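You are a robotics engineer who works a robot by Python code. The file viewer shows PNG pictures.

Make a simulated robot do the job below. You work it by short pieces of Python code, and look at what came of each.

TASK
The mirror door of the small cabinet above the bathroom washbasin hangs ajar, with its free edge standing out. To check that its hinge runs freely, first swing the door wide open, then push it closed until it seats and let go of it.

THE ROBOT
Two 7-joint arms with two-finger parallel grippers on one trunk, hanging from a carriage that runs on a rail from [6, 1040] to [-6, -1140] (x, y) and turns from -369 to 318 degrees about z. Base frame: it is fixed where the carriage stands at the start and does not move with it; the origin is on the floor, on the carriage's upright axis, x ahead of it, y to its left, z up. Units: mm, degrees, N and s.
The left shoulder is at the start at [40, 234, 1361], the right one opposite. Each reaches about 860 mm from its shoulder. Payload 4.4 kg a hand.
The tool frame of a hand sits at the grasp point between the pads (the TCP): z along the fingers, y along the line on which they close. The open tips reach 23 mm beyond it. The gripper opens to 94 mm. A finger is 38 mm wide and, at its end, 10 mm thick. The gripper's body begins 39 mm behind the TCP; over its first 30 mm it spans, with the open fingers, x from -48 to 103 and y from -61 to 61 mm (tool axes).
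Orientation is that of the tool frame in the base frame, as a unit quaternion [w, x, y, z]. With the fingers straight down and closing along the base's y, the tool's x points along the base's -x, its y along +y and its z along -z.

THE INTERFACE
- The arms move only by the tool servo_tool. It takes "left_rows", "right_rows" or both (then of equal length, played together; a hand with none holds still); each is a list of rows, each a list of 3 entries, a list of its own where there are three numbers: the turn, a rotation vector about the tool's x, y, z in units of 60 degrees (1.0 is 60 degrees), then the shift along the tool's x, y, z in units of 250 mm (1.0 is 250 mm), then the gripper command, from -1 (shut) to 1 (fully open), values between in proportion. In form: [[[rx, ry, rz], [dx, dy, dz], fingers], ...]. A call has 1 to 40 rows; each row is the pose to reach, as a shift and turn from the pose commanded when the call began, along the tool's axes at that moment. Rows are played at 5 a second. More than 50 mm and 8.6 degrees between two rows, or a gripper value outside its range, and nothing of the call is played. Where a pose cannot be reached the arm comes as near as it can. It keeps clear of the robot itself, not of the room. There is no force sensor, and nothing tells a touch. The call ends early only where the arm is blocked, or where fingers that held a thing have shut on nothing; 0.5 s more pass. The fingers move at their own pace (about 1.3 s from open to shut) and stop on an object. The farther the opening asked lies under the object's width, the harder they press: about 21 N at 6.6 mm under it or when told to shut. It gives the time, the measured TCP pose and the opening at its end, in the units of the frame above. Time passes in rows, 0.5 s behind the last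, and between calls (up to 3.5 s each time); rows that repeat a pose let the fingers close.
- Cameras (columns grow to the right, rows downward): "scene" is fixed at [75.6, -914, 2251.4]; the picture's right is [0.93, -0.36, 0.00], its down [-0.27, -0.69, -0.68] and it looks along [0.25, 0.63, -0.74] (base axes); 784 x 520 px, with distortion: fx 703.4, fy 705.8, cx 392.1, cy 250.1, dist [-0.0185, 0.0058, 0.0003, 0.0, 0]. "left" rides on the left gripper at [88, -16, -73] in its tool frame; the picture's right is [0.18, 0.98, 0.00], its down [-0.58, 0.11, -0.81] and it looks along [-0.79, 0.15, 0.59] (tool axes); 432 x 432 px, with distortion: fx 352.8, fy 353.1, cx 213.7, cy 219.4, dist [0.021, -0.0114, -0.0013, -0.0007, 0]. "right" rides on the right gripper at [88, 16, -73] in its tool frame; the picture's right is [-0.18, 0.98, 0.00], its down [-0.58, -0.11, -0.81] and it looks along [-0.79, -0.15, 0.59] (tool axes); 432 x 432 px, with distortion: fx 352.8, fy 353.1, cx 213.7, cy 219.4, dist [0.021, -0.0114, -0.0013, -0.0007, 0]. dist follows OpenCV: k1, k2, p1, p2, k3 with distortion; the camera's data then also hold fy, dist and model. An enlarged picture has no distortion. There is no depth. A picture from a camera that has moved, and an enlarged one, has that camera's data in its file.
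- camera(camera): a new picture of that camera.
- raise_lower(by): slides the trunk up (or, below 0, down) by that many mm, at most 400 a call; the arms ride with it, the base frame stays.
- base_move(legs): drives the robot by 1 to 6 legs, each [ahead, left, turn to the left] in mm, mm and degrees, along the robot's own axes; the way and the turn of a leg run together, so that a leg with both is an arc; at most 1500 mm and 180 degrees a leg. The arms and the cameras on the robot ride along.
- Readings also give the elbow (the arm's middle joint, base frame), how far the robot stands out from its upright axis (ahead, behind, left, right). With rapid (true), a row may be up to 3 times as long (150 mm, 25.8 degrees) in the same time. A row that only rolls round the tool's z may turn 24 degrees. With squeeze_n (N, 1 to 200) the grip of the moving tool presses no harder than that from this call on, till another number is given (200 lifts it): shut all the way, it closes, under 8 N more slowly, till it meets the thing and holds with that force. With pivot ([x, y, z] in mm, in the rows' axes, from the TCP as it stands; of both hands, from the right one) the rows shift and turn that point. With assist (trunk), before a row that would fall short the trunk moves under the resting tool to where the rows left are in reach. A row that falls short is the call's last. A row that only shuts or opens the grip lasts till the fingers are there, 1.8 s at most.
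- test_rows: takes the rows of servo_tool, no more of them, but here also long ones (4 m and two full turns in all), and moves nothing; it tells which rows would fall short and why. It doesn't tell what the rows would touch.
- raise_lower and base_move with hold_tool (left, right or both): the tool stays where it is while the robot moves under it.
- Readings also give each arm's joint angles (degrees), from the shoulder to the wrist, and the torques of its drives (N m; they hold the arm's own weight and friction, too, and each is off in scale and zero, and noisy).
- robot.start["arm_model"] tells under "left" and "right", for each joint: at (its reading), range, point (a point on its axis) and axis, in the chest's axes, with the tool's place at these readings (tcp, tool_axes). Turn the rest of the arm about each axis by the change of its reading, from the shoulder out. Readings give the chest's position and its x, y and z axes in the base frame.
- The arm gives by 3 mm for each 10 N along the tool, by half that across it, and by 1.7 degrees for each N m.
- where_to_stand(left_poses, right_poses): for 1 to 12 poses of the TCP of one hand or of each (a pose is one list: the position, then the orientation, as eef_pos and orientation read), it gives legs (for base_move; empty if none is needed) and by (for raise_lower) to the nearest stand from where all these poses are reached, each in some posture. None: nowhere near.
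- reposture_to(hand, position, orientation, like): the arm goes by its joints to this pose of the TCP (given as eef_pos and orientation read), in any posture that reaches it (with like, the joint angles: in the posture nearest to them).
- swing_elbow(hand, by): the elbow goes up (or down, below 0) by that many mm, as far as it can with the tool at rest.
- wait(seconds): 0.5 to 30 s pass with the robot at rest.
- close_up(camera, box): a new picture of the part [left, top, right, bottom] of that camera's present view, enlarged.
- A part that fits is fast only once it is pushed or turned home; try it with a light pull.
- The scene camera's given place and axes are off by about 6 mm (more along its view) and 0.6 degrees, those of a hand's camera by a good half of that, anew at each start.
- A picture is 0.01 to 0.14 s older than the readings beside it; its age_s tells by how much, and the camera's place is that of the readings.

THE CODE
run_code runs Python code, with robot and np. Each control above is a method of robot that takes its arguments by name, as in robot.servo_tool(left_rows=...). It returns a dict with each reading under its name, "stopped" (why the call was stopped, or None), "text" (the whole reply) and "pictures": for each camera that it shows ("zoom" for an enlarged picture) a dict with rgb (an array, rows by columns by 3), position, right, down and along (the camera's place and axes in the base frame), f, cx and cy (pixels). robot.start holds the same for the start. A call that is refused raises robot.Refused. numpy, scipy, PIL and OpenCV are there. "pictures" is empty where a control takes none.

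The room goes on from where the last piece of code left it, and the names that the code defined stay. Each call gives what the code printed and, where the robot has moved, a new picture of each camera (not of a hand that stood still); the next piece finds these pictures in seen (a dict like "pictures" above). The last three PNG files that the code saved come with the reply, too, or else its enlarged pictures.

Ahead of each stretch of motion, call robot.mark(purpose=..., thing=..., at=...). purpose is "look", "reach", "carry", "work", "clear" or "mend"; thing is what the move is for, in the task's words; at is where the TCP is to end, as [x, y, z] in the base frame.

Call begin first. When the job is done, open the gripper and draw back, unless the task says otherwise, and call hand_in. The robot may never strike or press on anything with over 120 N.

Request:
begin()

```text
The code runs in /workdir/runs/start0.
time: 0.0
left_eef_pos: [516.5, -45.4, 1510.1]
left_orientation: [0.0, -0.001, 1.0, 0.001]
left_grip_width: 93.9
left_joint angles: [114.7, 1.1, -74.0, 61.7, 105.7, -115.2, 67.6]
left_joint torques: [19.79, 3.42, 6.27, -1.59, 0.11, -0.02, -0.09]
left_elbow: [375.3, 210.6, 1525.8]
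right_eef_pos: [333.1, -396.5, 1445.9]
right_orientation: [0.0, 0.001, 1.0, 0.0]
right_grip_width: 94.0
right_joint angles: [2.3, 116.0, 24.8, 118.1, -53.9, 99.1, -143.7]
right_joint torques: [6.54, 13.78, 7.14, -4.27, 0.04, 0.0, -0.09]
right_elbow: [61.3, -564.4, 1539.8]
trunk travel left (down, up): [-498.0, 272.0]
robot x, y, heading: [-0.2, 0.0, -0.1]
stands out: [566.0, 94.0, 299.0, 648.0]
chest position: [-1.7, -0.5, 1361.3]
chest axes: [[1.0, 0.0, 0.0], [0.0, 1.0, 0.0], [0.0, 0.0, 1.0]]
at 0 s; pictures: scene, right, left
```

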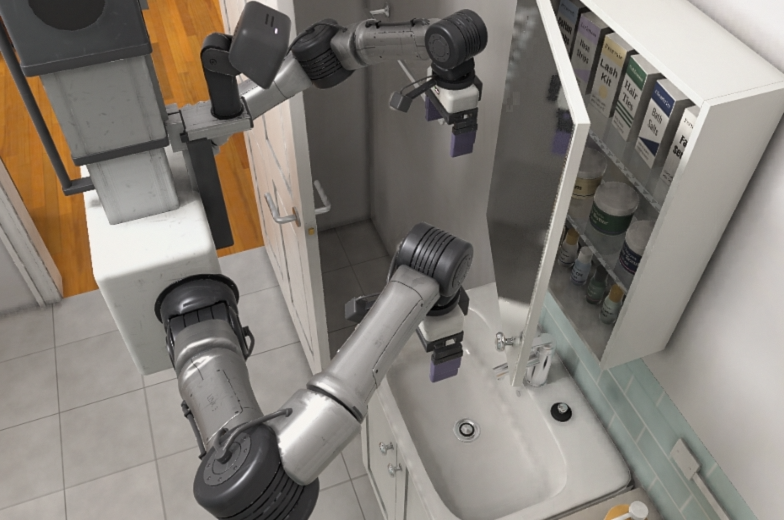

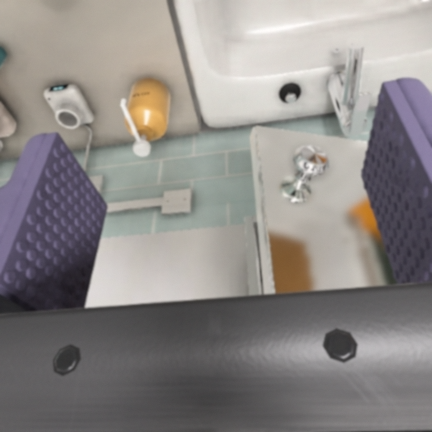

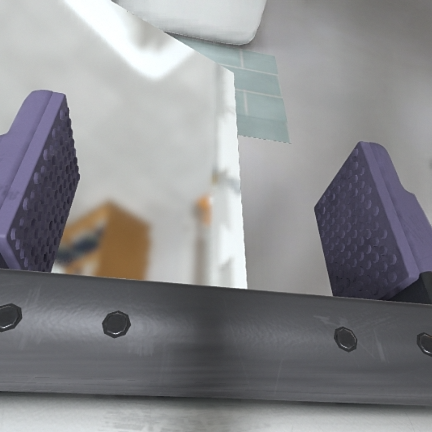

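```python
from PIL import Image
import cv2
st=robot.start
print(st.keys())
for k,v in st['pictures'].items():
    print(k,{a:b for a,b in v.items() if a!='rgb'})
print(st['arm_model'])
Image.fromarray(st['pictures']['scene']['rgb']).resize((1568,1040),Image.LANCZOS).save('s.png')
z1=robot.close_up(camera='scene',box=[440,260,640,420])['pictures']['zoom']
Image.fromarray(z1['rgb']).save('z1.png')
z2=robot.close_up(camera='scene',box=[480,0,784,220])['pictures']['zoom']
Image.fromarray(z2['rgb']).save('z2.png')
print({a:b for a,b in z1.items() if a!='rgb'}, z1['rgb'].shape)
print({a:b for a,b in z2.items() if a!='rgb'}, z2['rgb'].shape)
```

```text
dict_keys(['stopped', 'text', 'time', 'left_eef_pos', 'left_orientation', 'left_grip_width', 'left_joint angles', 'left_joint torques', 'left_elbow', 'right_eef_pos', 'right_orientation', 'right_grip_width', 'right_joint angles', 'right_joint torques', 'right_elbow', 'trunk travel left (down, up)', 'robot x, y, heading', 'stands out', 'chest position', 'chest axes', 'pictures', 'arm_model'])
scene {'position': array([  75.6, -914. , 2251.4]), 'right': array([ 0.9315, -0.3637,  0.    ]), 'down': array([-0.2682, -0.6869, -0.6755]), 'along': array([ 0.2457,  0.6292, -0.7374]), 'f': 703.4, 'cx': 392.1, 'cy': 250.1, 'fy': 705.8, 'dist': array([-0.0185,  0.0058,  0.0003,  0.    ,  0.    ]), 'model': 'radial', 'age_s': 0.02}
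right {'position': array([ 245.4, -380.3, 1517.8]), 'right': array([1.834e-01, 9.830e-01, 6.000e-04]), 'down': array([ 0.5814, -0.1089,  0.8063]), 'along': array([ 0.7927, -0.1475, -0.5916]), 'f': 352.8, 'cx': 213.7, 'cy': 219.4, 'fy': 353.1, 'dist': array([ 0.021 , -0.0114, -0.0013, -0.0007,  0.    ]), 'model': 'radial', 'age_s': 0.027}
left {'position': array([ 428. ,  -62.6, 1583.1]), 'right': array([-1.836e-01,  9.830e-01,  4.000e-04]), 'down': array([0.5809, 0.1082, 0.8067]), 'along': array([ 0.793 ,  0.1484, -0.5908]), 'f': 352.8, 'cx': 213.7, 'cy': 219.4, 'fy': 353.1, 'dist': array([ 0.021 , -0.0114, -0.0013, -0.0007,  0.    ]), 'model': 'radial', 'age_s': 0.026}
{'left': {'at': [114.73, 1.15, -74.03, 61.68, 105.73, -115.17, 67.64], 'range': [[-66.0, 170.0], [-23.0, 147.0], [-147.0, 147.0], [2.0, 144.0], [-164.0, 164.0], [-115.0, 115.0], [-172.0, 172.0]], 'point': [[40.0, 161.4, 0.0], [40.0, 234.4, 0.0], [142.0, 236.6, 47.0], [377.0, 211.8, 164.7], [439.4, 139.5, 216.7], [515.7, -45.7, 310.9], [515.8, -45.7, 255.9]], 'axis': [[0.0, -1.0, 0.0], [-0.4184, 0.0, 0.9083], [-0.9081, -0.0201, -0.4183], [0.4072, -0.2751, -0.8709], [-0.3449, 0.8367, -0.4255], [-0.9244, -0.3813, -0.0005], [-0.0006, 0.0001, 1.0]], 'slides': [False, False, False, False, False, False, False], 'tcp': [515.8, -45.7, 148.9], 'tool_axes': [[-1.0, -0.001, -0.0006], [-0.001, 1.0, -0.0001], [0.0006, -0.0001, -1.0]]}, 'right': {'at': [2.3, 116.03, 24.79, 118.08, -53.95, 99.07, -143.68], 'range': [[-66.0, 170.0], [-23.0, 147.0], [-147.0, 147.0], [2.0, 144.0], [-164.0, 164.0], [-115.0, 115.0], [-172.0, 172.0]], 'point': [[40.0, -161.4, 0.0], [40.0, -234.3, 0.0], [38.0, -335.3, 49.3], [61.3, -565.1, 177.1], [156.8, -526.2, 211.8], [332.8, -396.6, 246.7], [332.8, -396.6, 191.7]], 'axis': [[0.0, -1.0, 0.0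], [-0.9992, 0.0, -0.0401], [-0.0176, -0.8986, 0.4385], [-0.4518, 0.3984, 0.7982], [0.7952, 0.5854, 0.1579], [-0.5928, 0.8054, -0.0002], [0.0003, 0.0, -1.0]], 'slides': [False, False, False, False, False, False, False], 'tcp': [332.8, -396.6, 84.7], 'tool_axes': [[-1.0, -0.0005, -0.0003], [-0.0005, 1.0, 0.0], [0.0003, 0.0, -1.0]]}}
{'position': array([  75.6, -914. , 2251.4]), 'right': array([ 0.9315, -0.3637,  0.    ]), 'down': array([-0.2682, -0.6869, -0.6755]), 'along': array([ 0.2457,  0.6292, -0.7374]), 'f': 2290.1, 'cx': -90.9, 'cy': -32.3, 'age_s': 0.02} (521, 784, 3)
{'position': array([  75.6, -914. , 2251.4]), 'right': array([ 0.9315, -0.3637,  0.    ]), 'down': array([-0.2682, -0.6869, -0.6755]), 'along': array([ 0.2457,  0.6292, -0.7374]), 'f': 1655.4, 'cx': -176.1, 'cy': 591.0, 'age_s': 0.02} (521, 784, 3)
at 0 s; pictures: s.png, z1.png, z2.png
```

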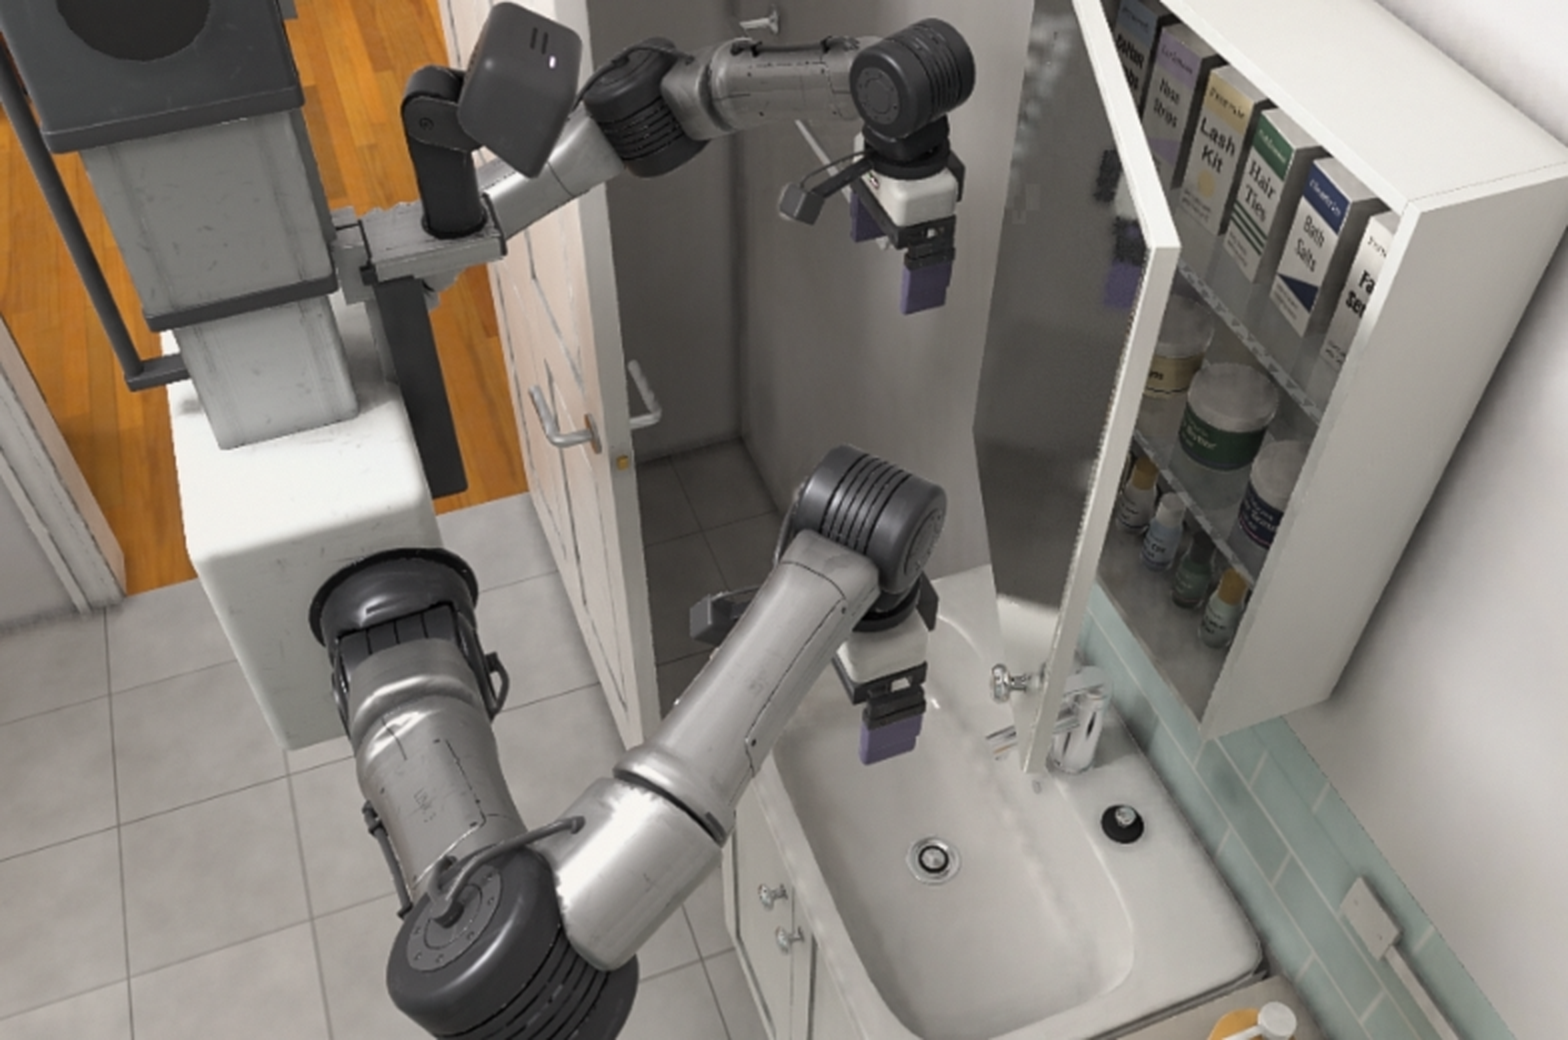

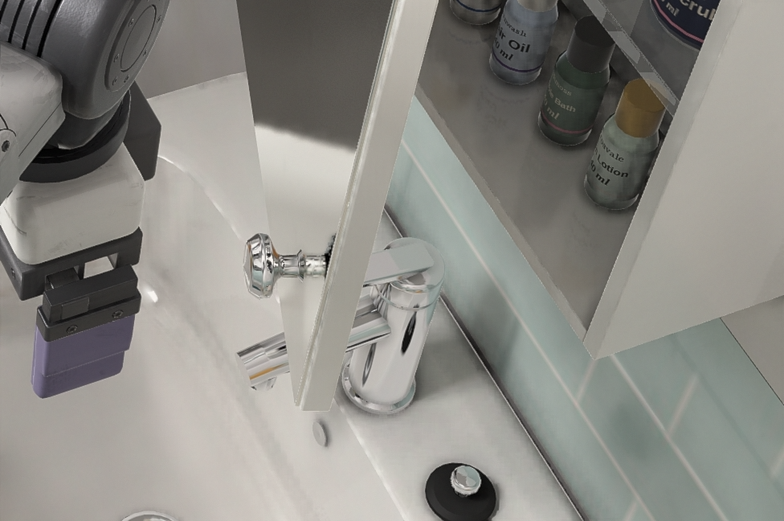

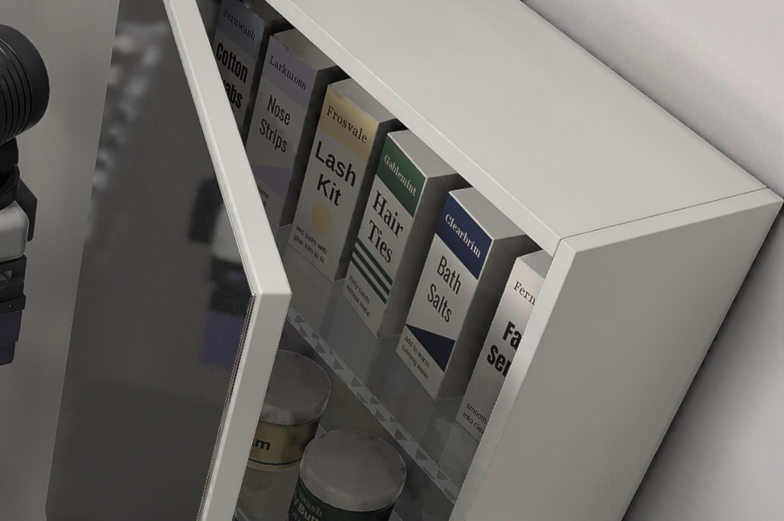

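```python
z3=robot.close_up(camera='right',box=[220,100,360,240])['pictures']['zoom']
Image.fromarray(z3['rgb']).save('z3.png')
z4=robot.close_up(camera='left',box=[110,0,310,200])['pictures']['zoom']
Image.fromarray(z4['rgb']).save('z4.png')
z5=robot.close_up(camera='right',box=[70,100,290,320])['pictures']['zoom']
Image.fromarray(z5['rgb']).save('z5.png')
for z in (z3,z4,z5): print({a:b for a,b in z.items() if a!='rgb'}, z['rgb'].shape)
```

```text
{'position': array([ 245.4, -380.3, 1517.8]), 'right': array([1.834e-01, 9.830e-01, 6.000e-04]), 'down': array([ 0.5814, -0.1089,  0.8063]), 'along': array([ 0.7927, -0.1475, -0.5916]), 'f': 1091.1, 'cx': -19.5, 'cy': 367.8, 'age_s': 0.027} (432, 432, 3)
{'position': array([ 428. ,  -62.6, 1583.1]), 'right': array([-1.836e-01,  9.830e-01,  4.000e-04]), 'down': array([0.5809, 0.1082, 0.8067]), 'along': array([ 0.793 ,  0.1484, -0.5908]), 'f': 763.5, 'cx': 223.8, 'cy': 471.9, 'age_s': 0.026} (432, 432, 3)
{'position': array([ 245.4, -380.3, 1517.8]), 'right': array([1.834e-01, 9.830e-01, 6.000e-04]), 'down': array([ 0.5814, -0.1089,  0.8063]), 'along': array([ 0.7927, -0.1475, -0.5916]), 'f': 694.8, 'cx': 281.8, 'cy': 234.0, 'age_s': 0.027} (432, 432, 3)
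at 0 s; pictures: z3.png, z4.png, z5.png
```

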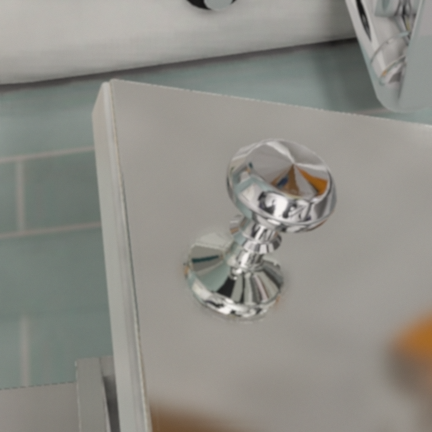

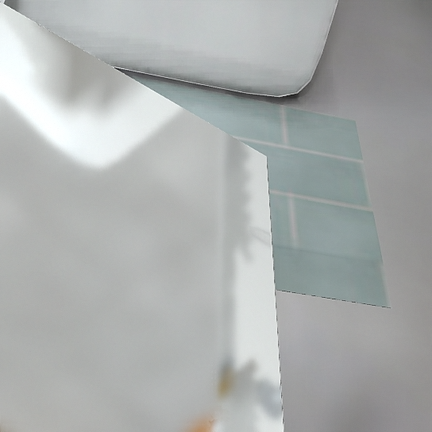

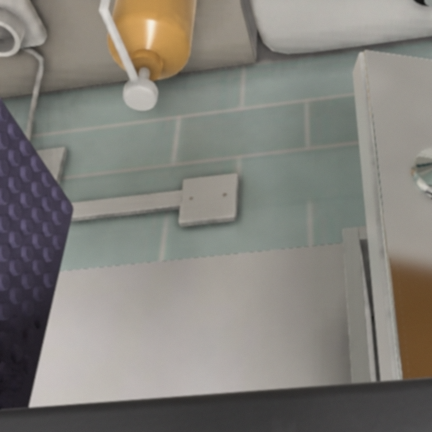

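```python
def ray(p,u,v):
    if 'dist' in p:
        K=np.array([[p['f'],0,p['cx']],[0,p.get('fy',p['f']),p['cy']],[0,0,1]])
        x,y=cv2.undistortPoints(np.array([[[u,v]]],float),K,np.array(p['dist']))[0,0]
    else:
        x,y=(u-p['cx'])/p['f'],(v-p['cy'])/p['f']
    d=np.array(p['along'])+x*np.array(p['right'])+y*np.array(p['down'])
    return np.array(p['position'],float),d/np.linalg.norm(d)
def tri(*rs):
    A=np.zeros((3,3));b=np.zeros(3)
    for o,d in rs:
        M=np.eye(3)-np.outer(d,d);A+=M;b+=M@o
    X=np.linalg.solve(A,b)
    return X.round(1),[round(float(np.linalg.norm(np.cross(X-o,d))),1) for o,d in rs]
def proj(p,X):
    d=np.array(X,float)-p['position']
    c=np.array([d@p['right'],d@p['down'],d@p['along']])
    if 'dist' in p:
        K=np.array([[p['f'],0,p['cx']],[0,p.get('fy',p['f']),p['cy']],[0,0,1]])
        return cv2.projectPoints(c[None],np.zeros(3),np.zeros(3),K,np.array(p['dist']))[0][0,0]
    return np.array([p['cx']+p['f']*c[0]/c[2],p['cy']+p['f']*c[1]/c[2]])
def onplane(r,ax,val):
    o,d=r;return (o+d*(val-o[ax])/d[ax]).round(1)
S=st['pictures']['scene']
print('door bottom free',tri(ray(z1,301,409),ray(z3,110,80)))
print('door bottom free inner',tri(ray(z1,330,410),ray(z3,93,112)))
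print('door bottom hinge',tri(ray(S,487,215),ray(z4,267,156)))
print('knob',tri(ray(z1,258,265),ray(z3,281,186)))
print('knob base',tri(ray(z1,302,265),ray(z3,255,234)))
print('cab corner',tri(ray(z1,594,359),ray(z5,343,229)))
z6=robot.close_up(camera='scene',box=[440,130,620,300])['pictures']['zoom']
Image.fromarray(z6['rgb']).save('z6.png')
z7=robot.close_up(camera='scene',box=[220,0,560,260])['pictures']['zoom']
Image.fromarray(z7['rgb']).save('z7.png')
z8=robot.close_up(camera='scene',box=[470,310,600,396])['pictures']['zoom']
Image.fromarray(z8['rgb']).save('z8.png')
```

```text
door bottom free (array([ 508.4, -382.5, 1194.5]), [2.6, 2.6])
door bottom free inner (array([ 521.3, -389.9, 1196.2]), [2.1, 2.1])
door bottom hinge (array([ 650.8,    3. , 1201.3]), [1.0, 1.0])
knob (array([ 497.4, -334.3, 1269.7]), [3.0, 3.0])
knob base (array([ 519.4, -341.8, 1268.4]), [3.1, 3.1])
cab corner (array([ 667.7, -414.3, 1201. ]), [3.5, 3.5])
at 0 s; pictures: z6.png, z7.png, z8.png
```

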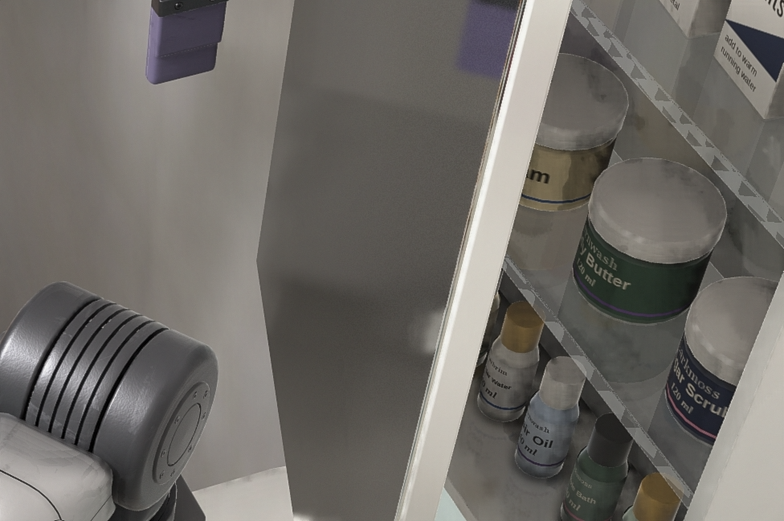

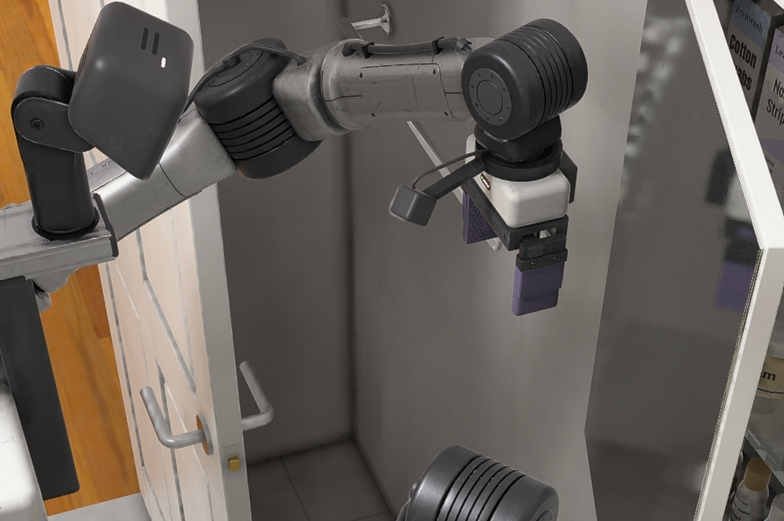

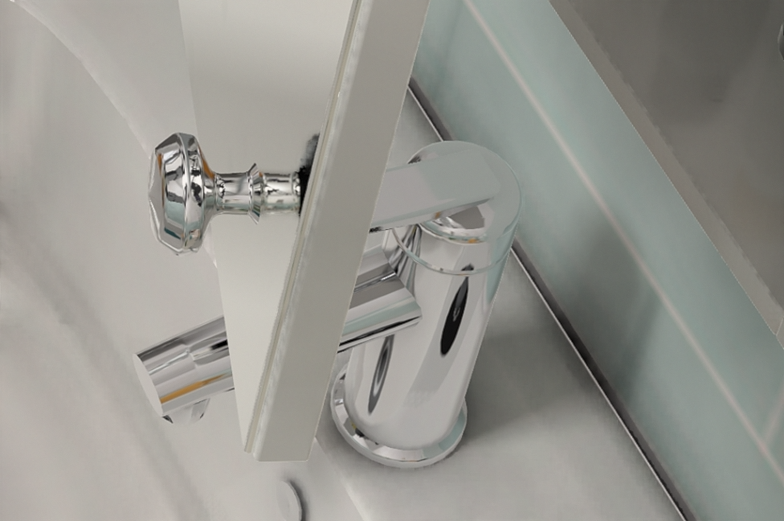

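```python
def s2(u,v): return ray(S,u/2,v/2)
print('room door bottom free',onplane(s2(628,750),2,8), 'hinge bottom',onplane(s2(529,492),2,8))
print('wall corner floor',onplane(s2(742,438),2,0), onplane(s2(640,466),2,0), onplane(s2(780,512),2,0))
print('door top free front',onplane(ray(z2,253,293),1,-382.5),onplane(ray(z2,291,293),1,-389))
print('cab top corner',onplane(ray(z2,577,253),1,-414),onplane(ray(z2,783,200),1,-414))
zt=onplane(ray(z2,577,253),1,-414)[2]
print('cab top front',onplane(ray(z2,560,238),2,zt),onplane(ray(z2,290,0),2,zt))
print('door top',[onplane(ray(z2,*p),2,zt) for p in [(253,293),(291,293),(163,0),(195,0)]])
print('door bottom',[onplane(r,2,1198) for r in [ray(z8,245,452),ray(z8,258,461),ray(z8,307,460),ray(z6,257,261),ray(z1,594,359),ray(z1,415,97)]])
for y in (200,250,300,350): print('latch',onplane(s2(623,462),1,y),'handle',onplane(s2(555,440),1,y+60),onplane(s2(655,415),1,y+60))
for p in [(582,40),(545,175),(500,5),(465,490),(430,500)]:
    print(p,[onplane(s2(*p),1,y) for y in (-80,0,80)])
print(proj(S,st['left_eef_pos'])*2,proj(S,st['right_eef_pos'])*2, proj(S,st['left_elbow'])*2)
z9=robot.close_up(camera='scene',box=[140,0,400,260])['pictures']['zoom']
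Image.fromarray(z9['rgb']).save('z9.png')
z10=robot.close_up(camera='scene',box=[200,150,480,420])['pictures']['zoom']
Image.fromarray(z10['rgb']).save('z10.png')
```

```text
room door bottom free [323.5 520.4   8. ] hinge bottom [ 314.7 1224.6    8. ]
wall corner floor [ 806.  1218.9    0. ] [ 564.9 1219.1    0. ] [804.8 978.3   0. ]
door top free front [ 507.7 -382.5 1754.4] [ 525.2 -389.  1754.2]
cab top corner [ 675.1 -414.  1755.1] [ 806.4 -414.  1753.9]
cab top front [ 675.4 -400.5 1755.1] [ 679.4 -141.9 1755.1]
door top [array([ 507.1, -383.2, 1755.1]), array([ 524.4, -390. , 1755.1]), array([ 607.9, -114. , 1755.1]), array([ 625.9, -121. , 1755.1])]
door bottom [array([ 503. , -383.6, 1198. ]), array([ 505. , -387.6, 1198. ]), array([ 518.3, -392.4, 1198. ]), array([ 649.8,    5.5, 1198. ]), array([ 666.6, -416.1, 1198. ]), array([ 668.3, -221.2, 1198. ])]
latch [ 311.8  200.  1089.5] handle [ 247.8  260.  1092.5] [ 369.6  260.  1089.9]
latch [ 322.4  250.  1037.4] handle [ 255.2  310.  1043.1] [ 382.1  310.  1040.4]
latch [333.  300.  985.2] handle [262.5 360.  993.8] [394.6 360.  990.9]
latch [343.6 350.  933.1] handle [269.8 410.  944.4] [407.2 410.  941.4]
(582, 40) [array([ 258.9,  -80. , 1775.9]), array([ 276.5,    0. , 1730.3]), array([ 294.1,   80. , 1684.7])]
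(545, 175) [array([ 221.8,  -80. , 1680.6]), array([ 235.8,    0. , 1625.9]), array([ 249.9,   80. , 1571.1])]
(500, 5) [array([ 209.2,  -80. , 1810.3]), array([ 222.,    0., 1768.]), array([ 234.8,   80. , 1725.6])]
(465, 490) [array([ 117.6,  -80. , 1399.1]), array([ 121.6,    0. , 1317.3]), array([ 125.6,   80. , 1235.6])]
(430, 500) [array([  88.3,  -80. , 1398.5]), array([  89.5,   -0. , 1316.7]), array([  90.7,   80. , 1234.9])]
[895.09729153 248.82640438] [858.10526737 671.9125528 ] [645.66228953 111.91247248]
at 0 s; pictures: z9.png, z10.png
```

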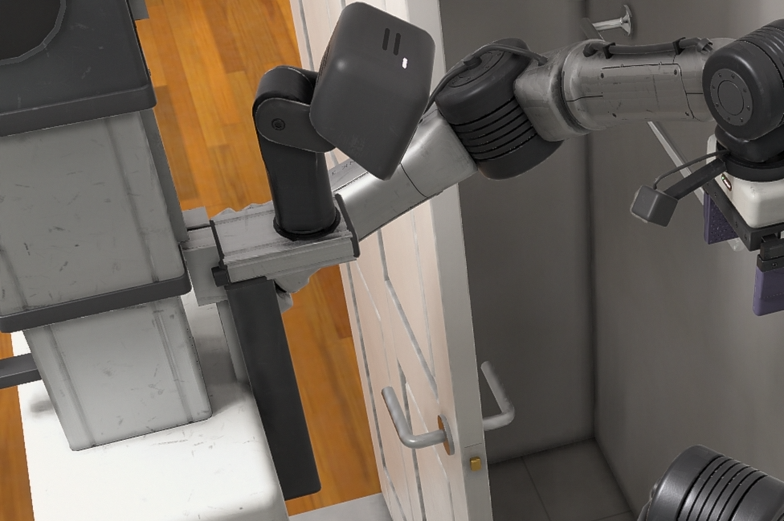

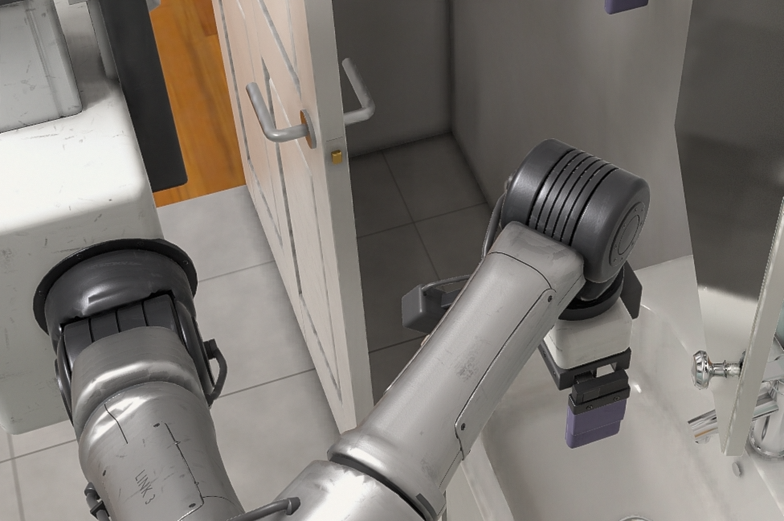

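```python
from scipy.spatial.transform import Rotation as Rot, Slerp
AM=st['arm_model']['left']
q0=np.array(AM['at']);lim=np.array(AM['range']);PT=np.array(AM['point']);AX=np.array(AM['axis']);AX/=np.linalg.norm(AX,axis=1)[:,None]
def Rz(a): return Rot.from_euler('z',a,degrees=True).as_matrix()
def fk(q,base):
    y0,h,zc=base
    R=Rz(h);t=np.array([0,y0,zc],float);P=[];A=[]
    for i in range(7):
        P.append(R@PT[i]+t);A.append(R@AX[i])
        Ri=Rot.from_rotvec(AX[i]*np.radians(q[i]-q0[i])).as_matrix()
        t=t+R@(PT[i]-Ri@PT[i]);R=R@Ri
    return R@np.array(AM['tcp'])+t,R@np.array(AM['tool_axes']).T,np.array(P),np.array(A)
def ik(q,base,p,R,it=30):
    q=q.copy()
    for _ in range(it):
        pp,RR,P,A=fk(q,base)
        e=np.r_[(p-pp)/300,Rot.from_matrix(R@RR.T).as_rotvec()]
        if np.linalg.norm(e)<1e-3:break
        J=np.vstack([np.cross(A,pp-P).T/300,A.T])
        W=np.ones(7)
        for k in range(3):
            dq=np.degrees(W*(J.T@np.linalg.solve((J*W)@J.T+1e-4*np.eye(6),e)))
            bad=((q+dq>lim[:,1]-3)&(dq>0))|((q+dq<lim[:,0]+3)&(dq<0))
            if not bad.any():break
            W[bad]=1e-3
        q=np.clip(q+np.clip(dq,-8,8),lim[:,0],lim[:,1])
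    return q,np.linalg.norm(e)
H=np.array([660.,3,0]);K0=np.array([497.4,-334.3,1269.7]);TH0=20.3
def toolR(yaw,side):
    z=np.array([1.,0,0]);x=np.array([0,side,0.]) if abs(side)==1 else np.array([0,0,side/2])
    return Rz(yaw)@np.c_[x,np.cross(z,x),z]
def knob(th): return H+Rz(-(th-TH0))@(K0-H)
def sim(base,side,phi,verbose=False):
    q=q0.copy();b0=np.array([0,0,1361.3]);p0,R0,_,_=fk(q,b0);log=[]
    b1=np.array([base[0],base[1],1361.3])
    for s in np.linspace(0,1,12):
        b=b0+(b1-b0)*s;q,e=ik(q,b,p0,R0);log.append(('base',q,e,fk(q,b)[2][3]))
    p0=fk(q,base)[0]
    Rg=toolR(-TH0+phi,side);pg=K0-Rg[:,2]*90
    sl=Slerp([0,1],Rot.from_matrix([R0,Rg]))
    for s in np.linspace(0,1,16):
        q,e=ik(q,base,p0+(pg-p0)*s,sl(s).as_matrix());log.append(('reach',q,e,fk(q,base)[2][3]))
    for th in list(np.linspace(20,100,9))+list(np.linspace(90,0,10)):
        R=toolR(-th+phi,side);q,e=ik(q,base,knob(th)-R[:,2]*8,R);log.append((th,q,e,fk(q,base)[2][3]))
    if verbose:
        for l in log:print(l[0],l[1].round(),round(l[2],3),l[3].round())
    Q=np.array([l[1] for l in log[24:]])
    return np.minimum(Q-lim[:,0],lim[:,1]-Q).min(0).round(),round(max(l[2] for l in log),3)
for base in [(-400,0,1361),(-500,0,1361),(-450,20,1361),(-500,30,1361),(-300,0,1590),(-400,0,1560)]:
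    for side in (1,-1,2,-2):
        for phi in (0,20):
            print(base,side,phi,*sim(base,side,phi))
```

```text
(-400, 0, 1361) 1 0 [ 38.  29.   1.   0. 103.   9. 117.] 0.231
(-400, 0, 1361) 1 20 [ 44.  17.   3.   0. 123.   1. 100.] 0.482
(-400, 0, 1361) -1 0 [  0.  30.  54.   0. 134.  10.   0.] 0.234
(-400, 0, 1361) -1 20 [  0.  14.  55.   0. 108.   1.   0.] 0.506
(-400, 0, 1361) 2 0 [ 40.   0. 104.   0.   4.   4.   0.] 0.249
(-400, 0, 1361) 2 20 [50.  0. 95.  0. 21. 10.  0.] 0.738
(-400, 0, 1361) -2 0 [ 41.  30.   3.   0. 103.   9.  41.] 0.231
(-400, 0, 1361) -2 20 [ 45.  18.   3.   0. 123.   0.  12.] 0.482
(-500, 0, 1361) 1 0 [34. 25.  3.  0.  0.  0.  0.] 0.25
(-500, 0, 1361) 1 20 [ 34.  20.   3.   0. 128.   0. 116.] 0.305
(-500, 0, 1361) -1 0 [  0.  43.  42.   0. 137.   0.   0.] 0.218
(-500, 0, 1361) -1 20 [  0.  31.  37.   0. 122.  10.   0.] 0.318
(-500, 0, 1361) 2 0 [ 0.  0. 34.  0.  0.  0.  0.] 0.525
(-500, 0, 1361) 2 20 [36.  0. 88.  0. 10.  3.  0.] 0.419
(-500, 0, 1361) -2 0 [31. 22.  1.  0.  0.  0. 46.] 0.227
(-500, 0, 1361) -2 20 [ 36.  20.   3.   0. 128.   3.  39.] 0.305
(-450, 20, 1361) 1 0 [ 68.  17.  34.   6.  88.   0. 113.] 0.006
(-450, 20, 1361) 1 20 [42. 20.  0.  0.  0. 12. 18.] 0.072
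(-450, 20, 1361) -1 0 [ 76.  17.  37.   7. 127.   0.   7.] 0.006
(-450, 20, 1361) -1 20 [ 90.   8.  58.   0. 118.  20.   3.] 0.005
(-450, 20, 1361) 2 0 [36. 28.  0.  7.  0.  0.  0.] 1.416
(-450, 20, 1361) 2 20 [ 66.   0. 113.   0.  25.   5.   0.] 0.833
(-450, 20, 1361) -2 0 [ 76.  17.  37.   7. 127.   0.  80.] 0.006
(-450, 20, 1361) -2 20 [35. 17.  0.  0. 12. 14.  0.] 1.448
(-500, 30, 1361) 1 0 [ 71.  22.  43.  14. 119.   0. 143.] 0.305
(-500, 30, 1361) 1 20 [51.  0.  1. 11.  0.  4. 18.] 0.853
(-500, 30, 1361) -1 0 [ 67.  18.  25.  14. 117.   0.   5.] 0.299
(-500, 30, 1361) -1 20 [ 83.   7.  46.  11. 125.   6.   5.] 0.03
(-500, 30, 1361) 2 0 [63. 22. 27. 14.  0.  0. 32.] 0.322
(-500, 30, 1361) 2 20 [43. 14.  8. 11.  0.  4. 43.] 0.067
(-500, 30, 1361) -2 0 [ 82.  17.  44.  14. 134.   0.  94.] 0.299
(-500, 30, 1361) -2 20 [ 74.  15.  40.  11. 117.   4.  50.] 0.03
(-300, 0, 1590) 1 0 [73. 25.  0. 13.  0.  6. 55.] 0.208
(-300, 0, 1590) 1 20 [66.  3.  0. 14.  1.  0. 57.] 0.128
(-300, 0, 1590) -1 0 [39.  7. 60. 10. 80. 22.  3.] 0.001
(-300, 0, 1590) -1 20 [27.  2. 47. 13. 74. 21.  0.] 0.089
(-300, 0, 1590) 2 0 [48.  8.  0. 13. 28. 27.  0.] 0.758
(-300, 0, 1590) 2 20 [ 27.   0. 105.  13.   5.  39.   0.] 0.005
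(-300, 0, 1590) -2 0 [78. 26.  0. 10.  0. 20.  0.] 0.789
(-300, 0, 1590) -2 20 [82. 15.  0. 14.  8.  0.  0.] 0.609
(-400, 0, 1560) 1 0 [74. 42.  0.  3.  0. 10. 49.] 0.264
(-400, 0, 1560) 1 20 [68. 22.  0.  7.  0.  0. 45.] 0.155
(-400, 0, 1560) -1 0 [ 27.  24.  63.   4. 105.   5.   3.] 0.001
(-400, 0, 1560) -1 20 [19. 11. 53.  3. 84. 23.  3.] 0.012
(-400, 0, 1560) 2 0 [48. 20.  0.  9. 19.  9.  0.] 0.8
(-400, 0, 1560) 2 20 [ 0.  0. 62.  3.  0.  0.  0.] 1.514
(-400, 0, 1560) -2 0 [75. 42.  0.  2.  0. 10.  0.] 0.902
(-400, 0, 1560) -2 20 [79. 29.  3.  4.  0.  4.  0.] 0.748
at 0 s; pictures: none, as the robot has not moved
```

```python
mid=lim.mean(1);half=(lim[:,1]-lim[:,0])/2
def rod(a,t):
    K=np.array([[0,-a[2],a[1]],[a[2],0,-a[0]],[-a[1],a[0],0]]);return np.eye(3)+np.sin(t)*K+(1-np.cos(t))*K@K
TC=np.array(AM['tcp']);TA=Rot.from_matrix(np.array(AM['tool_axes']).T).as_matrix()
def fk(q,base):
    y0,h,zc=base
    R=rod([0,0,1],np.radians(h));t=np.array([0,y0,zc],float);P=[];A=[]
    for i in range(7):
        P.append(R@PT[i]+t);A.append(R@AX[i])
        Ri=rod(AX[i],np.radians(q[i]-q0[i]))
        t=t+R@(PT[i]-Ri@PT[i]);R=R@Ri
    return R@TC+t,R@TA,np.array(P),np.array(A)
def ik(q,base,p,R,it=14):
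    q=q.copy()
    for n in range(it):
        pp,RR,P,A=fk(q,base)
        e=np.r_[(p-pp)/300,cv2.Rodrigues(R@RR.T)[0].ravel()]
        if np.linalg.norm(e)<2e-3 and n>4:break
        J=np.vstack([np.cross(A,pp-P).T/300,A.T])
        Jp=J.T@np.linalg.inv(J@J.T+1e-4*np.eye(6))
        dq=np.degrees(Jp@e)
        if n<4: dq+=(np.eye(7)-Jp@J)@(-8*((q-mid)/half)**5)
        dq*=min(1,12/np.abs(dq).max())
        q=np.clip(q+dq,lim[:,0],lim[:,1])
    return q,np.linalg.norm(e)
import time;t0=time.time()
res=[]
for y0 in (-250,-350,-450):
  for h in (0,20,35):
    for zc in (1361,1590):
      for side in (1,-1):
        for phi in (0,20):
            m,e=sim((y0,h,zc),side,phi);res.append((m.min(),e,y0,h,zc,side,phi,m))
res.sort(key=lambda r:-r[0])
for r in res[:16]:print(r)
print(time.time()-t0)
```

```text
(np.float64(4.0), np.float64(0.001), -350, 20, 1361, 1, 0, array([ 60.,  15.,  31.,   4., 105.,  13., 131.]))
(np.float64(3.0), np.float64(0.049), -450, 35, 1361, 1, 20, array([ 59.,   3.,  32.,  11.,  98.,   9., 123.]))
(np.float64(1.0), np.float64(0.0), -350, 20, 1361, -1, 0, array([ 58.,   1.,  14.,   4., 111.,  18.,  12.]))
(np.float64(1.0), np.float64(0.0), -450, 20, 1590, 1, 20, array([82., 14., 15., 19.,  1., 10., 42.]))
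(np.float64(0.0), np.float64(0.728), -250, 0, 1361, 1, 0, array([47.,  0., 11.,  0.,  0., 11., 10.]))
(np.float64(0.0), np.float64(0.619), -250, 0, 1361, 1, 20, array([ 33.,   2.,   0.,   0., 106.,   4., 105.]))
(np.float64(0.0), np.float64(0.401), -250, 0, 1361, -1, 0, array([ 72.,   5.,  71.,   0., 115.,  25.,  17.]))
(np.float64(0.0), np.float64(0.658), -250, 0, 1361, -1, 20, array([  0.,   0.,  65.,   0., 100.,   2.,   0.]))
(np.float64(0.0), np.float64(0.181), -250, 0, 1590, 1, 0, array([73., 16.,  0., 18.,  0.,  6., 55.]))
(np.float64(0.0), np.float64(0.067), -250, 0, 1590, 1, 20, array([67.,  0.,  1., 14.,  1.,  0., 57.]))
(np.float64(0.0), np.float64(1.032), -250, 0, 1590, -1, 0, array([ 59.,   0.,  70.,  14., 102.,  35.,  10.]))
(np.float64(0.0), np.float64(1.645), -250, 0, 1590, -1, 20, array([31.,  0., 64., 14., 95., 24.,  3.]))
(np.float64(0.0), np.float64(0.023), -250, 20, 1361, 1, 0, array([ 52.,   0.,  29.,   2., 104.,  26., 124.]))
(np.float64(0.0), np.float64(0.457), -250, 20, 1361, 1, 20, array([44.,  0.,  1.,  0.,  3.,  9., 26.]))
(np.float64(0.0), np.float64(0.229), -250, 20, 1361, -1, 0, array([ 57.,   0.,  12.,   2., 113.,  35.,  17.]))
(np.float64(0.0), np.float64(0.52), -250, 20, 1361, -1, 20, array([ 63.,   0.,  21.,   0., 116.,  18.,   5.]))
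5.573047399520874
at 0 s; pictures: none, as the robot has not moved
```

```python
def sim(base,side,phi,verbose=False,thmax=95):
    q=q0.copy();b0=np.array([0,0,1361.3]);p0,R0,_,_=fk(q,b0);log=[]
    b1=np.array([base[0],base[1],1361.3])
    for s in np.linspace(0,1,12):
        b=b0+(b1-b0)*s;q,e=ik(q,b,p0,R0);log.append(('base',q,e,fk(q,b)[2][3]))
    p0=fk(q,base)[0]
    Rg=toolR(-TH0+phi,side);pg=K0-Rg[:,2]*70
    sl=Slerp([0,1],Rot.from_matrix([R0,Rg]))
    for s in np.linspace(0,1,16):
        q,e=ik(q,base,p0+(pg-p0)*s,sl(s).as_matrix());log.append(('reach',q,e,fk(q,base)[2][3]))
    for th in list(np.linspace(20,thmax,9))+list(np.linspace(90,0,10)):
        R=toolR(-th+phi,side);q,e=ik(q,base,knob(th)-R[:,2]*8,R);log.append((th,q,e,fk(q,base)[2][3]))
    if verbose:
        for l in log:print(l[0],l[1].round(),round(l[2],3),l[3].round())
    Q=np.array([l[1] for l in log[20:]])
    return np.minimum(Q-lim[:,0],lim[:,1]-Q).min(0).round(),round(max(l[2] for l in log),3)
res=[]
for y0 in (-250,-300,-350,-400,-450):
  for h in (20,30,40):
    for zc in (1361,1460,1560):
      for side in (1,-1):
        for phi in (-10,0,10):
            m,e=sim((y0,h,zc),side,phi);res.append((float(m.min()),float(e),y0,h,zc,side,phi,m))
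res.sort(key=lambda r:-r[0])
for r in res[:20]:print(r)
sim((-380,30,1361),1,0,True)
```

```text
(11.0, 0.0, -350, 20, 1460, 1, -10, array([ 58.,  18.,  34.,  16.,  89.,  11., 129.]))
(11.0, 0.0, -400, 20, 1361, -1, -10, array([58., 11., 13., 11., 66., 11., 12.]))
(11.0, 0.0, -450, 30, 1361, 1, 10, array([ 54.,  13.,  37.,  11., 104.,  14., 137.]))
(10.0, 0.0, -400, 30, 1361, 1, 0, array([ 54.,  10.,  39.,  13., 105.,  14., 140.]))
(9.0, 0.0, -350, 20, 1361, 1, -10, array([ 53.,  19.,  39.,   9., 106.,  16., 139.]))
(8.0, 0.0, -300, 20, 1361, 1, -10, array([ 51.,  11.,  35.,   8., 105.,  24., 133.]))
(8.0, 0.0, -400, 20, 1361, 1, -10, array([ 56.,  26.,  43.,  11., 107.,   8., 145.]))
(8.0, 0.0, -400, 30, 1460, 1, 0, array([ 59.,  10.,  34.,  20.,  93.,   8., 131.]))
(8.0, 0.0, -450, 20, 1361, -1, 0, array([62., 11., 20.,  8., 69., 11., 10.]))
(7.0, 0.0, -350, 30, 1361, 1, -10, array([ 55.,   7.,  42.,  16., 106.,  13., 142.]))
(7.0, 0.0, -350, 30, 1460, 1, -10, array([ 60.,   7.,  36.,  23.,  99.,   8., 138.]))
(7.0, 0.0, -450, 20, 1361, 1, 0, array([ 55.,  29.,  42.,   8., 106.,   7., 142.]))
(6.0, 0.002, -400, 20, 1361, 1, 0, array([ 53.,  22.,  37.,   6., 105.,  16., 138.]))
(6.0, 0.0, -400, 20, 1361, -1, 0, array([60.,  6., 17.,  6., 75., 20., 11.]))
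(6.0, 0.0, -400, 30, 1361, 1, 10, array([ 52.,   6.,  33.,   9., 102.,  22., 131.]))
(5.0, 0.0, -350, 20, 1361, -1, -10, array([57.,  5., 12.,  9., 71., 19., 14.]))
(5.0, 0.0, -400, 20, 1460, -1, -10, array([74.,  5., 25., 18., 72., 11., 21.]))
(5.0, 0.0, -400, 30, 1361, 1, -10, array([ 58.,  14.,  47.,  18., 106.,   5., 149.]))
(5.0, 0.0, -450, 30, 1361, 1, 0, array([ 57.,  17.,  44.,  16., 106.,   5., 149.]))
(4.0, 0.0, -250, 20, 1361, 1, -10, array([ 49.,   4.,  33.,   7., 102.,  32., 126.]))
base [ 118.    2.  -80.   62.  110. -112.   66.] 0.0 [ 370.  216. 1540.]
base [ 120.    4.  -83.   64.  114. -110.   63.] 0.0 [ 354.  211. 1550.]
base [ 121.    5.  -86.   65.  116. -108.   60.] 0.0 [ 337.  202. 1556.]
base [ 122.    7.  -88.   65.  117. -108.   56.] 0.0 [ 320.  191. 1560.]
base [ 122.    7.  -89.   65.  118. -107.   51.] 0.0 [ 303.  177. 1563.]
base [ 123.    8.  -91.   64.  118. -107.   47.] 0.0 [ 285.  160. 1564.]
base [ 123.    8.  -92.   63.  118. -107.   42.] 0.0 [ 269.  139. 1564.]
base [ 123.    8.  -93.   60.  118. -107.   37.] 0.0 [ 253.  116. 1563.]
base [ 122.    7.  -94.   57.  117. -107.   31.] 0.0 [ 239.   89. 1561.]
base [ 122.    6.  -94.   52.  116. -108.   25.] 0.0 [ 228.   58. 1558.]
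base [ 121.    4.  -95.   46.  115. -109.   18.] 0.0 [ 219.   22. 1553.]
base [ 120.    0.  -95.   37.  113. -110.   10.] 0.0 [ 215.  -21. 1547.]
reach [ 120.    0.  -95.   37.  113. -111.   10.] 0.0 [ 215.  -21. 1546.]
reach [ 121.    6.  -95.   54.  111. -102.   14.] 0.0 [ 196.   10. 1550.]
reach [121.   9. -95.  66. 106. -95.  16.] 0.0 [ 183.   29. 1551.]
reach [121.  12. -95.  77. 101. -89.  18.] 0.0 [ 174.   42. 1550.]
reach [121.  13. -95.  85.  95. -83.  20.] 0.0 [ 168.   51. 1548.]
reach [120.  14. -95.  93.  87. -79.  22.] 0.0 [ 165.   58. 1544.]
reach [119.  15. -96. 100.  79. -75.  25.] 0.0 [ 165.   62. 1539.]
reach [118.  15. -97. 107.  70. -73.  27.] 0.0 [ 168.   64. 1532.]
reach [117.  15. -98. 112.  60. -71.  29.] 0.0 [ 174.   65. 1523.]
reach [114.  14. -99. 116.  49. -71.  31.] 0.0 [ 182.   65. 1510.]
reach [ 112.   13. -101.  120.   38.  -71.   32.] 0.0 [ 191.   64. 1494.]
reach [ 109.   12. -102.  123.   27.  -72.   31.] 0.0 [ 201.   62. 1474.]
reach [ 105.   11. -104.  124.   16.  -72.   29.] 0.0 [ 211.   59. 1451.]
reach [ 101.   10. -106.  125.    5.  -72.   27.] 0.0 [ 219.   57. 1426.]
reach [  97.    9. -108.  125.   -6.  -70.   23.] 0.0 [ 225.   55. 1399.]
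reach [  93.    8. -109.  124.  -16.  -67.   19.] 0.0 [ 229.   53. 1371.]
20.0 [  91.    3. -106.  111.  -14.  -60.   18.] 0.0 [ 247.   24. 1357.]
29.375 [  90.   14. -106.  122.  -20.  -51.   17.] 0.0 [ 207.   82. 1350.]
38.75 [  88.   26. -105.  129.  -27.  -37.   19.] 0.0 [ 149.  138. 1340.]
48.125 [  82.   40. -100.  132.  -37.  -17.   24.] 0.0 [  74.  182. 1315.]
57.5 [ 63.  50. -76. 130. -44.  12.  27.] 0.0 [  -8.  194. 1249.]
66.875 [ 51.  54. -59. 124. -33.  36.  17.] 0.0 [ -53.  191. 1222.]
76.25 [ 50.  56. -54. 114. -25.  57.  11.] 0.0 [ -65.  193. 1226.]
85.625 [ 53.  54. -53. 100. -21.  78.   9.] 0.0 [ -52.  195. 1232.]
95.0 [ 59.  50. -55.  84. -20.  98.   7.] 0.0 [ -16.  192. 1240.]
90.0 [ 56.  53. -55.  93. -20.  87.   7.] 0.0 [ -38.  196. 1239.]
80.0 [ 52.  56. -55. 109. -22.  65.   9.] 0.0 [ -63.  196. 1234.]
70.0 [ 52.  55. -58. 121. -29.  43.  14.] 0.0 [ -60.  193. 1227.]
60.0 [ 58.  51. -70. 129. -42.  19.  25.] 0.0 [ -24.  192. 1235.]
50.0 [  83.   42. -101.  132.  -48.  -14.   35.] 0.0 [  61.  188. 1321.]
40.0 [  92.   27. -110.  130.  -33.  -37.   26.] 0.0 [ 147.  141. 1362.]
30.0 [  92.   14. -108.  123.  -21.  -51.   20.] 0.0 [ 206.   84. 1362.]
20.0 [  89.    4. -105.  111.  -14.  -59.   16.] 0.0 [ 245.   26. 1349.]
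10.0 [  87.   -6. -102.   97.  -10.  -64.   12.] 0.0 [ 271.  -32. 1332.]
0.0 [ 84. -15. -99.  78.  -8. -64.   9.] 0.0 [ 285.  -94. 1317.]
at 0 s; pictures: none, as the robot has not moved
```

```python
robot.mark(purpose='reach',thing='knob of the mirror door',at=[490,-332,1270])
r=robot.base_move(legs=[[0,-410,27]],hold_tool='left')
print(r['text'])
```

```text
time: 8.6
left_eef_pos: [514.9, -40.4, 1510.3]
left_orientation: [-0.001, -0.003, 1.0, 0.001]
left_grip_width: 93.9
left_joint angles: [115.4, 5.4, -81.7, 41.5, 99.8, -115.7, 13.2]
left_joint torques: [21.71, 2.05, 4.59, -1.05, 0.05, -0.01, -0.11]
left_elbow: [222.9, -3.7, 1527.0]
right_eef_pos: [474.8, -591.7, 1445.9]
right_orientation: [0.001, -0.236, 0.972, 0.0]
right_grip_width: 94.0
right_joint angles: [2.3, 116.0, 24.8, 118.1, -53.9, 99.1, -143.7]
right_joint torques: [6.31, 13.83, 7.18, -4.4, 0.03, 0.0, -0.03]
right_elbow: [310.4, -865.6, 1538.0]
trunk travel left (down, up): [-498.0, 272.0]
robot x, y, heading: [-0.9, -390.2, 27.1]
stands out: [676.0, 94.0, 315.0, 648.0]
chest position: [-2.1, -389.5, 1361.8]
chest axes: [[0.8892, 0.4576, 0.0001], [-0.4576, 0.8892, -0.0001], [-0.0001, 0.0, 1.0]]
at 9 s; pictures: scene, right, left
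```

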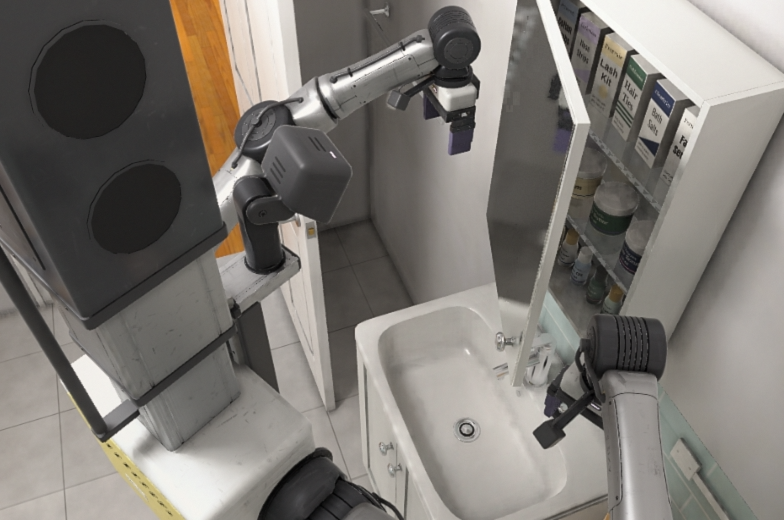

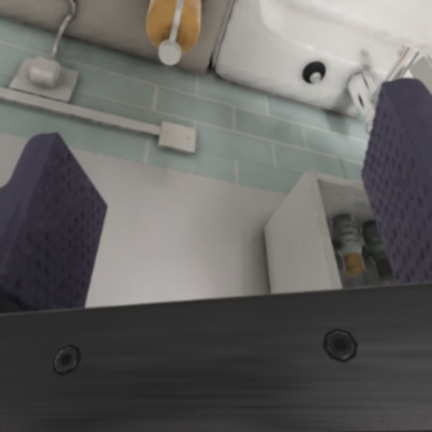

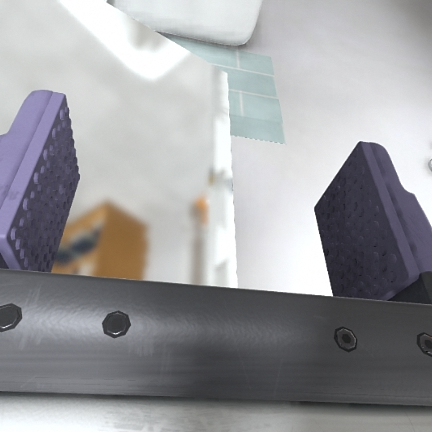

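```python
print('room door corner',onplane(ray(S,328,411),2,8),onplane(ray(S,336,408),2,8))
print('head', tri(s2(553,62),ray(seen['scene'],333,154)))
def pose(r,h='left'):
    w,x,y,z=r[h+'_orientation'];return np.array(r[h+'_eef_pos'],float),Rot.from_quat([x,y,z,w]).as_matrix()
def mkrows(p0,R0,path):
    return [[(Rot.from_matrix(R0.T@R).as_rotvec(degrees=True)/60).tolist(),(R0.T@(p-p0)/250).tolist(),float(g)] for p,R,g in path]
PHI=0
p0,R0=pose(r)
Rg=toolR(-TH0+PHI,1);pg=K0-Rg[:,2]*55
sl=Slerp([0,1],Rot.from_matrix([R0,Rg]))
c1=p0+np.array([-60,-60,-80]);c2=pg-Rg[:,2]*70+np.array([0,0,10])
path=[]
N=19
for i in range(1,N+1):
    t=i/N;s=0.6*t+0.4*(3*t*t-2*t**3)
    p=(1-s)**3*p0+3*s*(1-s)**2*c1+3*s*s*(1-s)*c2+s**3*pg
    path.append((p,sl(s).as_matrix(),1-0.5*s))
nrm=Rz(-TH0)@np.array([-1,0,0.]);F0=np.array([650.8,3,1200])
box=np.array([[x,y,z] for x in(-55,125) for y in(-70,70) for z in(-39,-110)]+[[x,y,23] for x in(-19,19) for y in(-57,57)])
print([round(float(((p+box@R.T-F0)@nrm).min())) for p,R,g in path])
arc=[(knob(th)-toolR(-th+PHI,1)[:,2]*8,toolR(-th+PHI,1),0.5) for th in list(np.linspace(20.3,95,10))+list(np.linspace(85,0,10))]
t=robot.test_rows(left_rows=mkrows(p0,R0,path+arc));print(t)
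```

```text
room door corner [326.1 358.4   8. ] [356.6 359.5   8. ]
head (array([  75.6, -914. , 2251.4]), [0.0, 0.0])
[44, 52, 62, 73, 85, 96, 100, 103, 100, 97, 93, 89, 85, 81, 77, 72, 67, 63, 59]
{'stopped': None, 'text': 'left hand would fall short: row 29, 30, 31, 32, 33, 34, 35, 36, 37, 38, 39 (row 29: joint 6, 7 at its end (1 is at the shoulder); short by 32.0 mm and 218.0 degrees; another posture of the arm reaches the last pose; with assist the robot looks for a place from which the rows are in reach)', 'left hand would fall short': 'row 29, 30, 31, 32, 33, 34, 35, 36, 37, 38, 39 (row 29: joint 6, 7 at its end (1 is at the shoulder); short by 32.0 mm and 218.0 degrees; another posture of the arm reaches the last pose; with assist the robot looks for a place from which the rows are in reach)', 'pictures': {}}
at 9 s; pictures: scene
```

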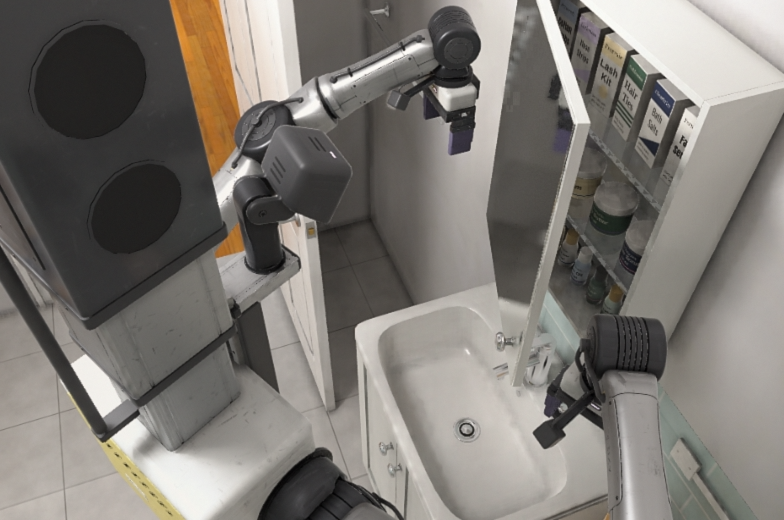

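```python
def mkpath(side,PHI,N=19,back=55):
    Rg=toolR(-TH0+PHI,side);pg=K0-Rg[:,2]*back
    sl=Slerp([0,1],Rot.from_matrix([R0,Rg]))
    c1=p0+np.array([-60,-60,-80]);c2=pg-Rg[:,2]*70+np.array([0,0,10])
    path=[]
    for i in range(1,N+1):
        t=i/N;s=0.6*t+0.4*(3*t*t-2*t**3)
        p=(1-s)**3*p0+3*s*(1-s)**2*c1+3*s*s*(1-s)*c2+s**3*pg
        path.append((p,sl(s).as_matrix(),1-0.5*s))
    return path
for side in (1,-1):
  for PHI in (0,10,20):
    for thm in (90,100):
        arc=[(knob(th)-toolR(-th+PHI,side)[:,2]*8,toolR(-th+PHI,side),0.5) for th in list(np.linspace(20.3,thm,12))+list(np.linspace(85,0,12))]
        t=robot.test_rows(left_rows=mkrows(p0,R0,mkpath(side,PHI,16)+arc));print(side,PHI,thm,t['text'][:260])
```

```text
1 0 90 left hand would fall short: row 28, 29, 30, 31, 32, 33, 34, 35, 36, 37, 38, 39, 40 (row 28: joint 6, 7 at its end (1 is at the shoulder); short by 26.0 mm and 226.0 degrees; another posture of the arm reaches the last pose; with assist the robot looks for a pl
1 0 100 left hand would fall short: row 27, 29, 37, 38, 39, 40 (row 27: joint 6, 7 at its end (1 is at the shoulder); short by 28.0 mm and 221.0 degrees; another posture of the arm reaches the last pose; with assist the robot looks for a place from which the rows are 
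1 10 90 every row is in reach
1 10 100 left hand would fall short: row 28, 29, 36, 37, 38, 39, 40 (row 28: joint 6, 7 at its end (1 is at the shoulder); short by 28.0 mm and 215.0 degrees; another posture of the arm reaches the last pose; with assist the robot looks for a place from which the rows 
1 20 90 every row is in reach
1 20 100 every row is in reach
-1 0 90 every row is in reach
-1 0 100 every row is in reach
-1 10 90 every row is in reach
-1 10 100 every row is in reach
-1 20 90 every row is in reach
-1 20 100 every row is in reach
at 9 s; pictures: scene
```

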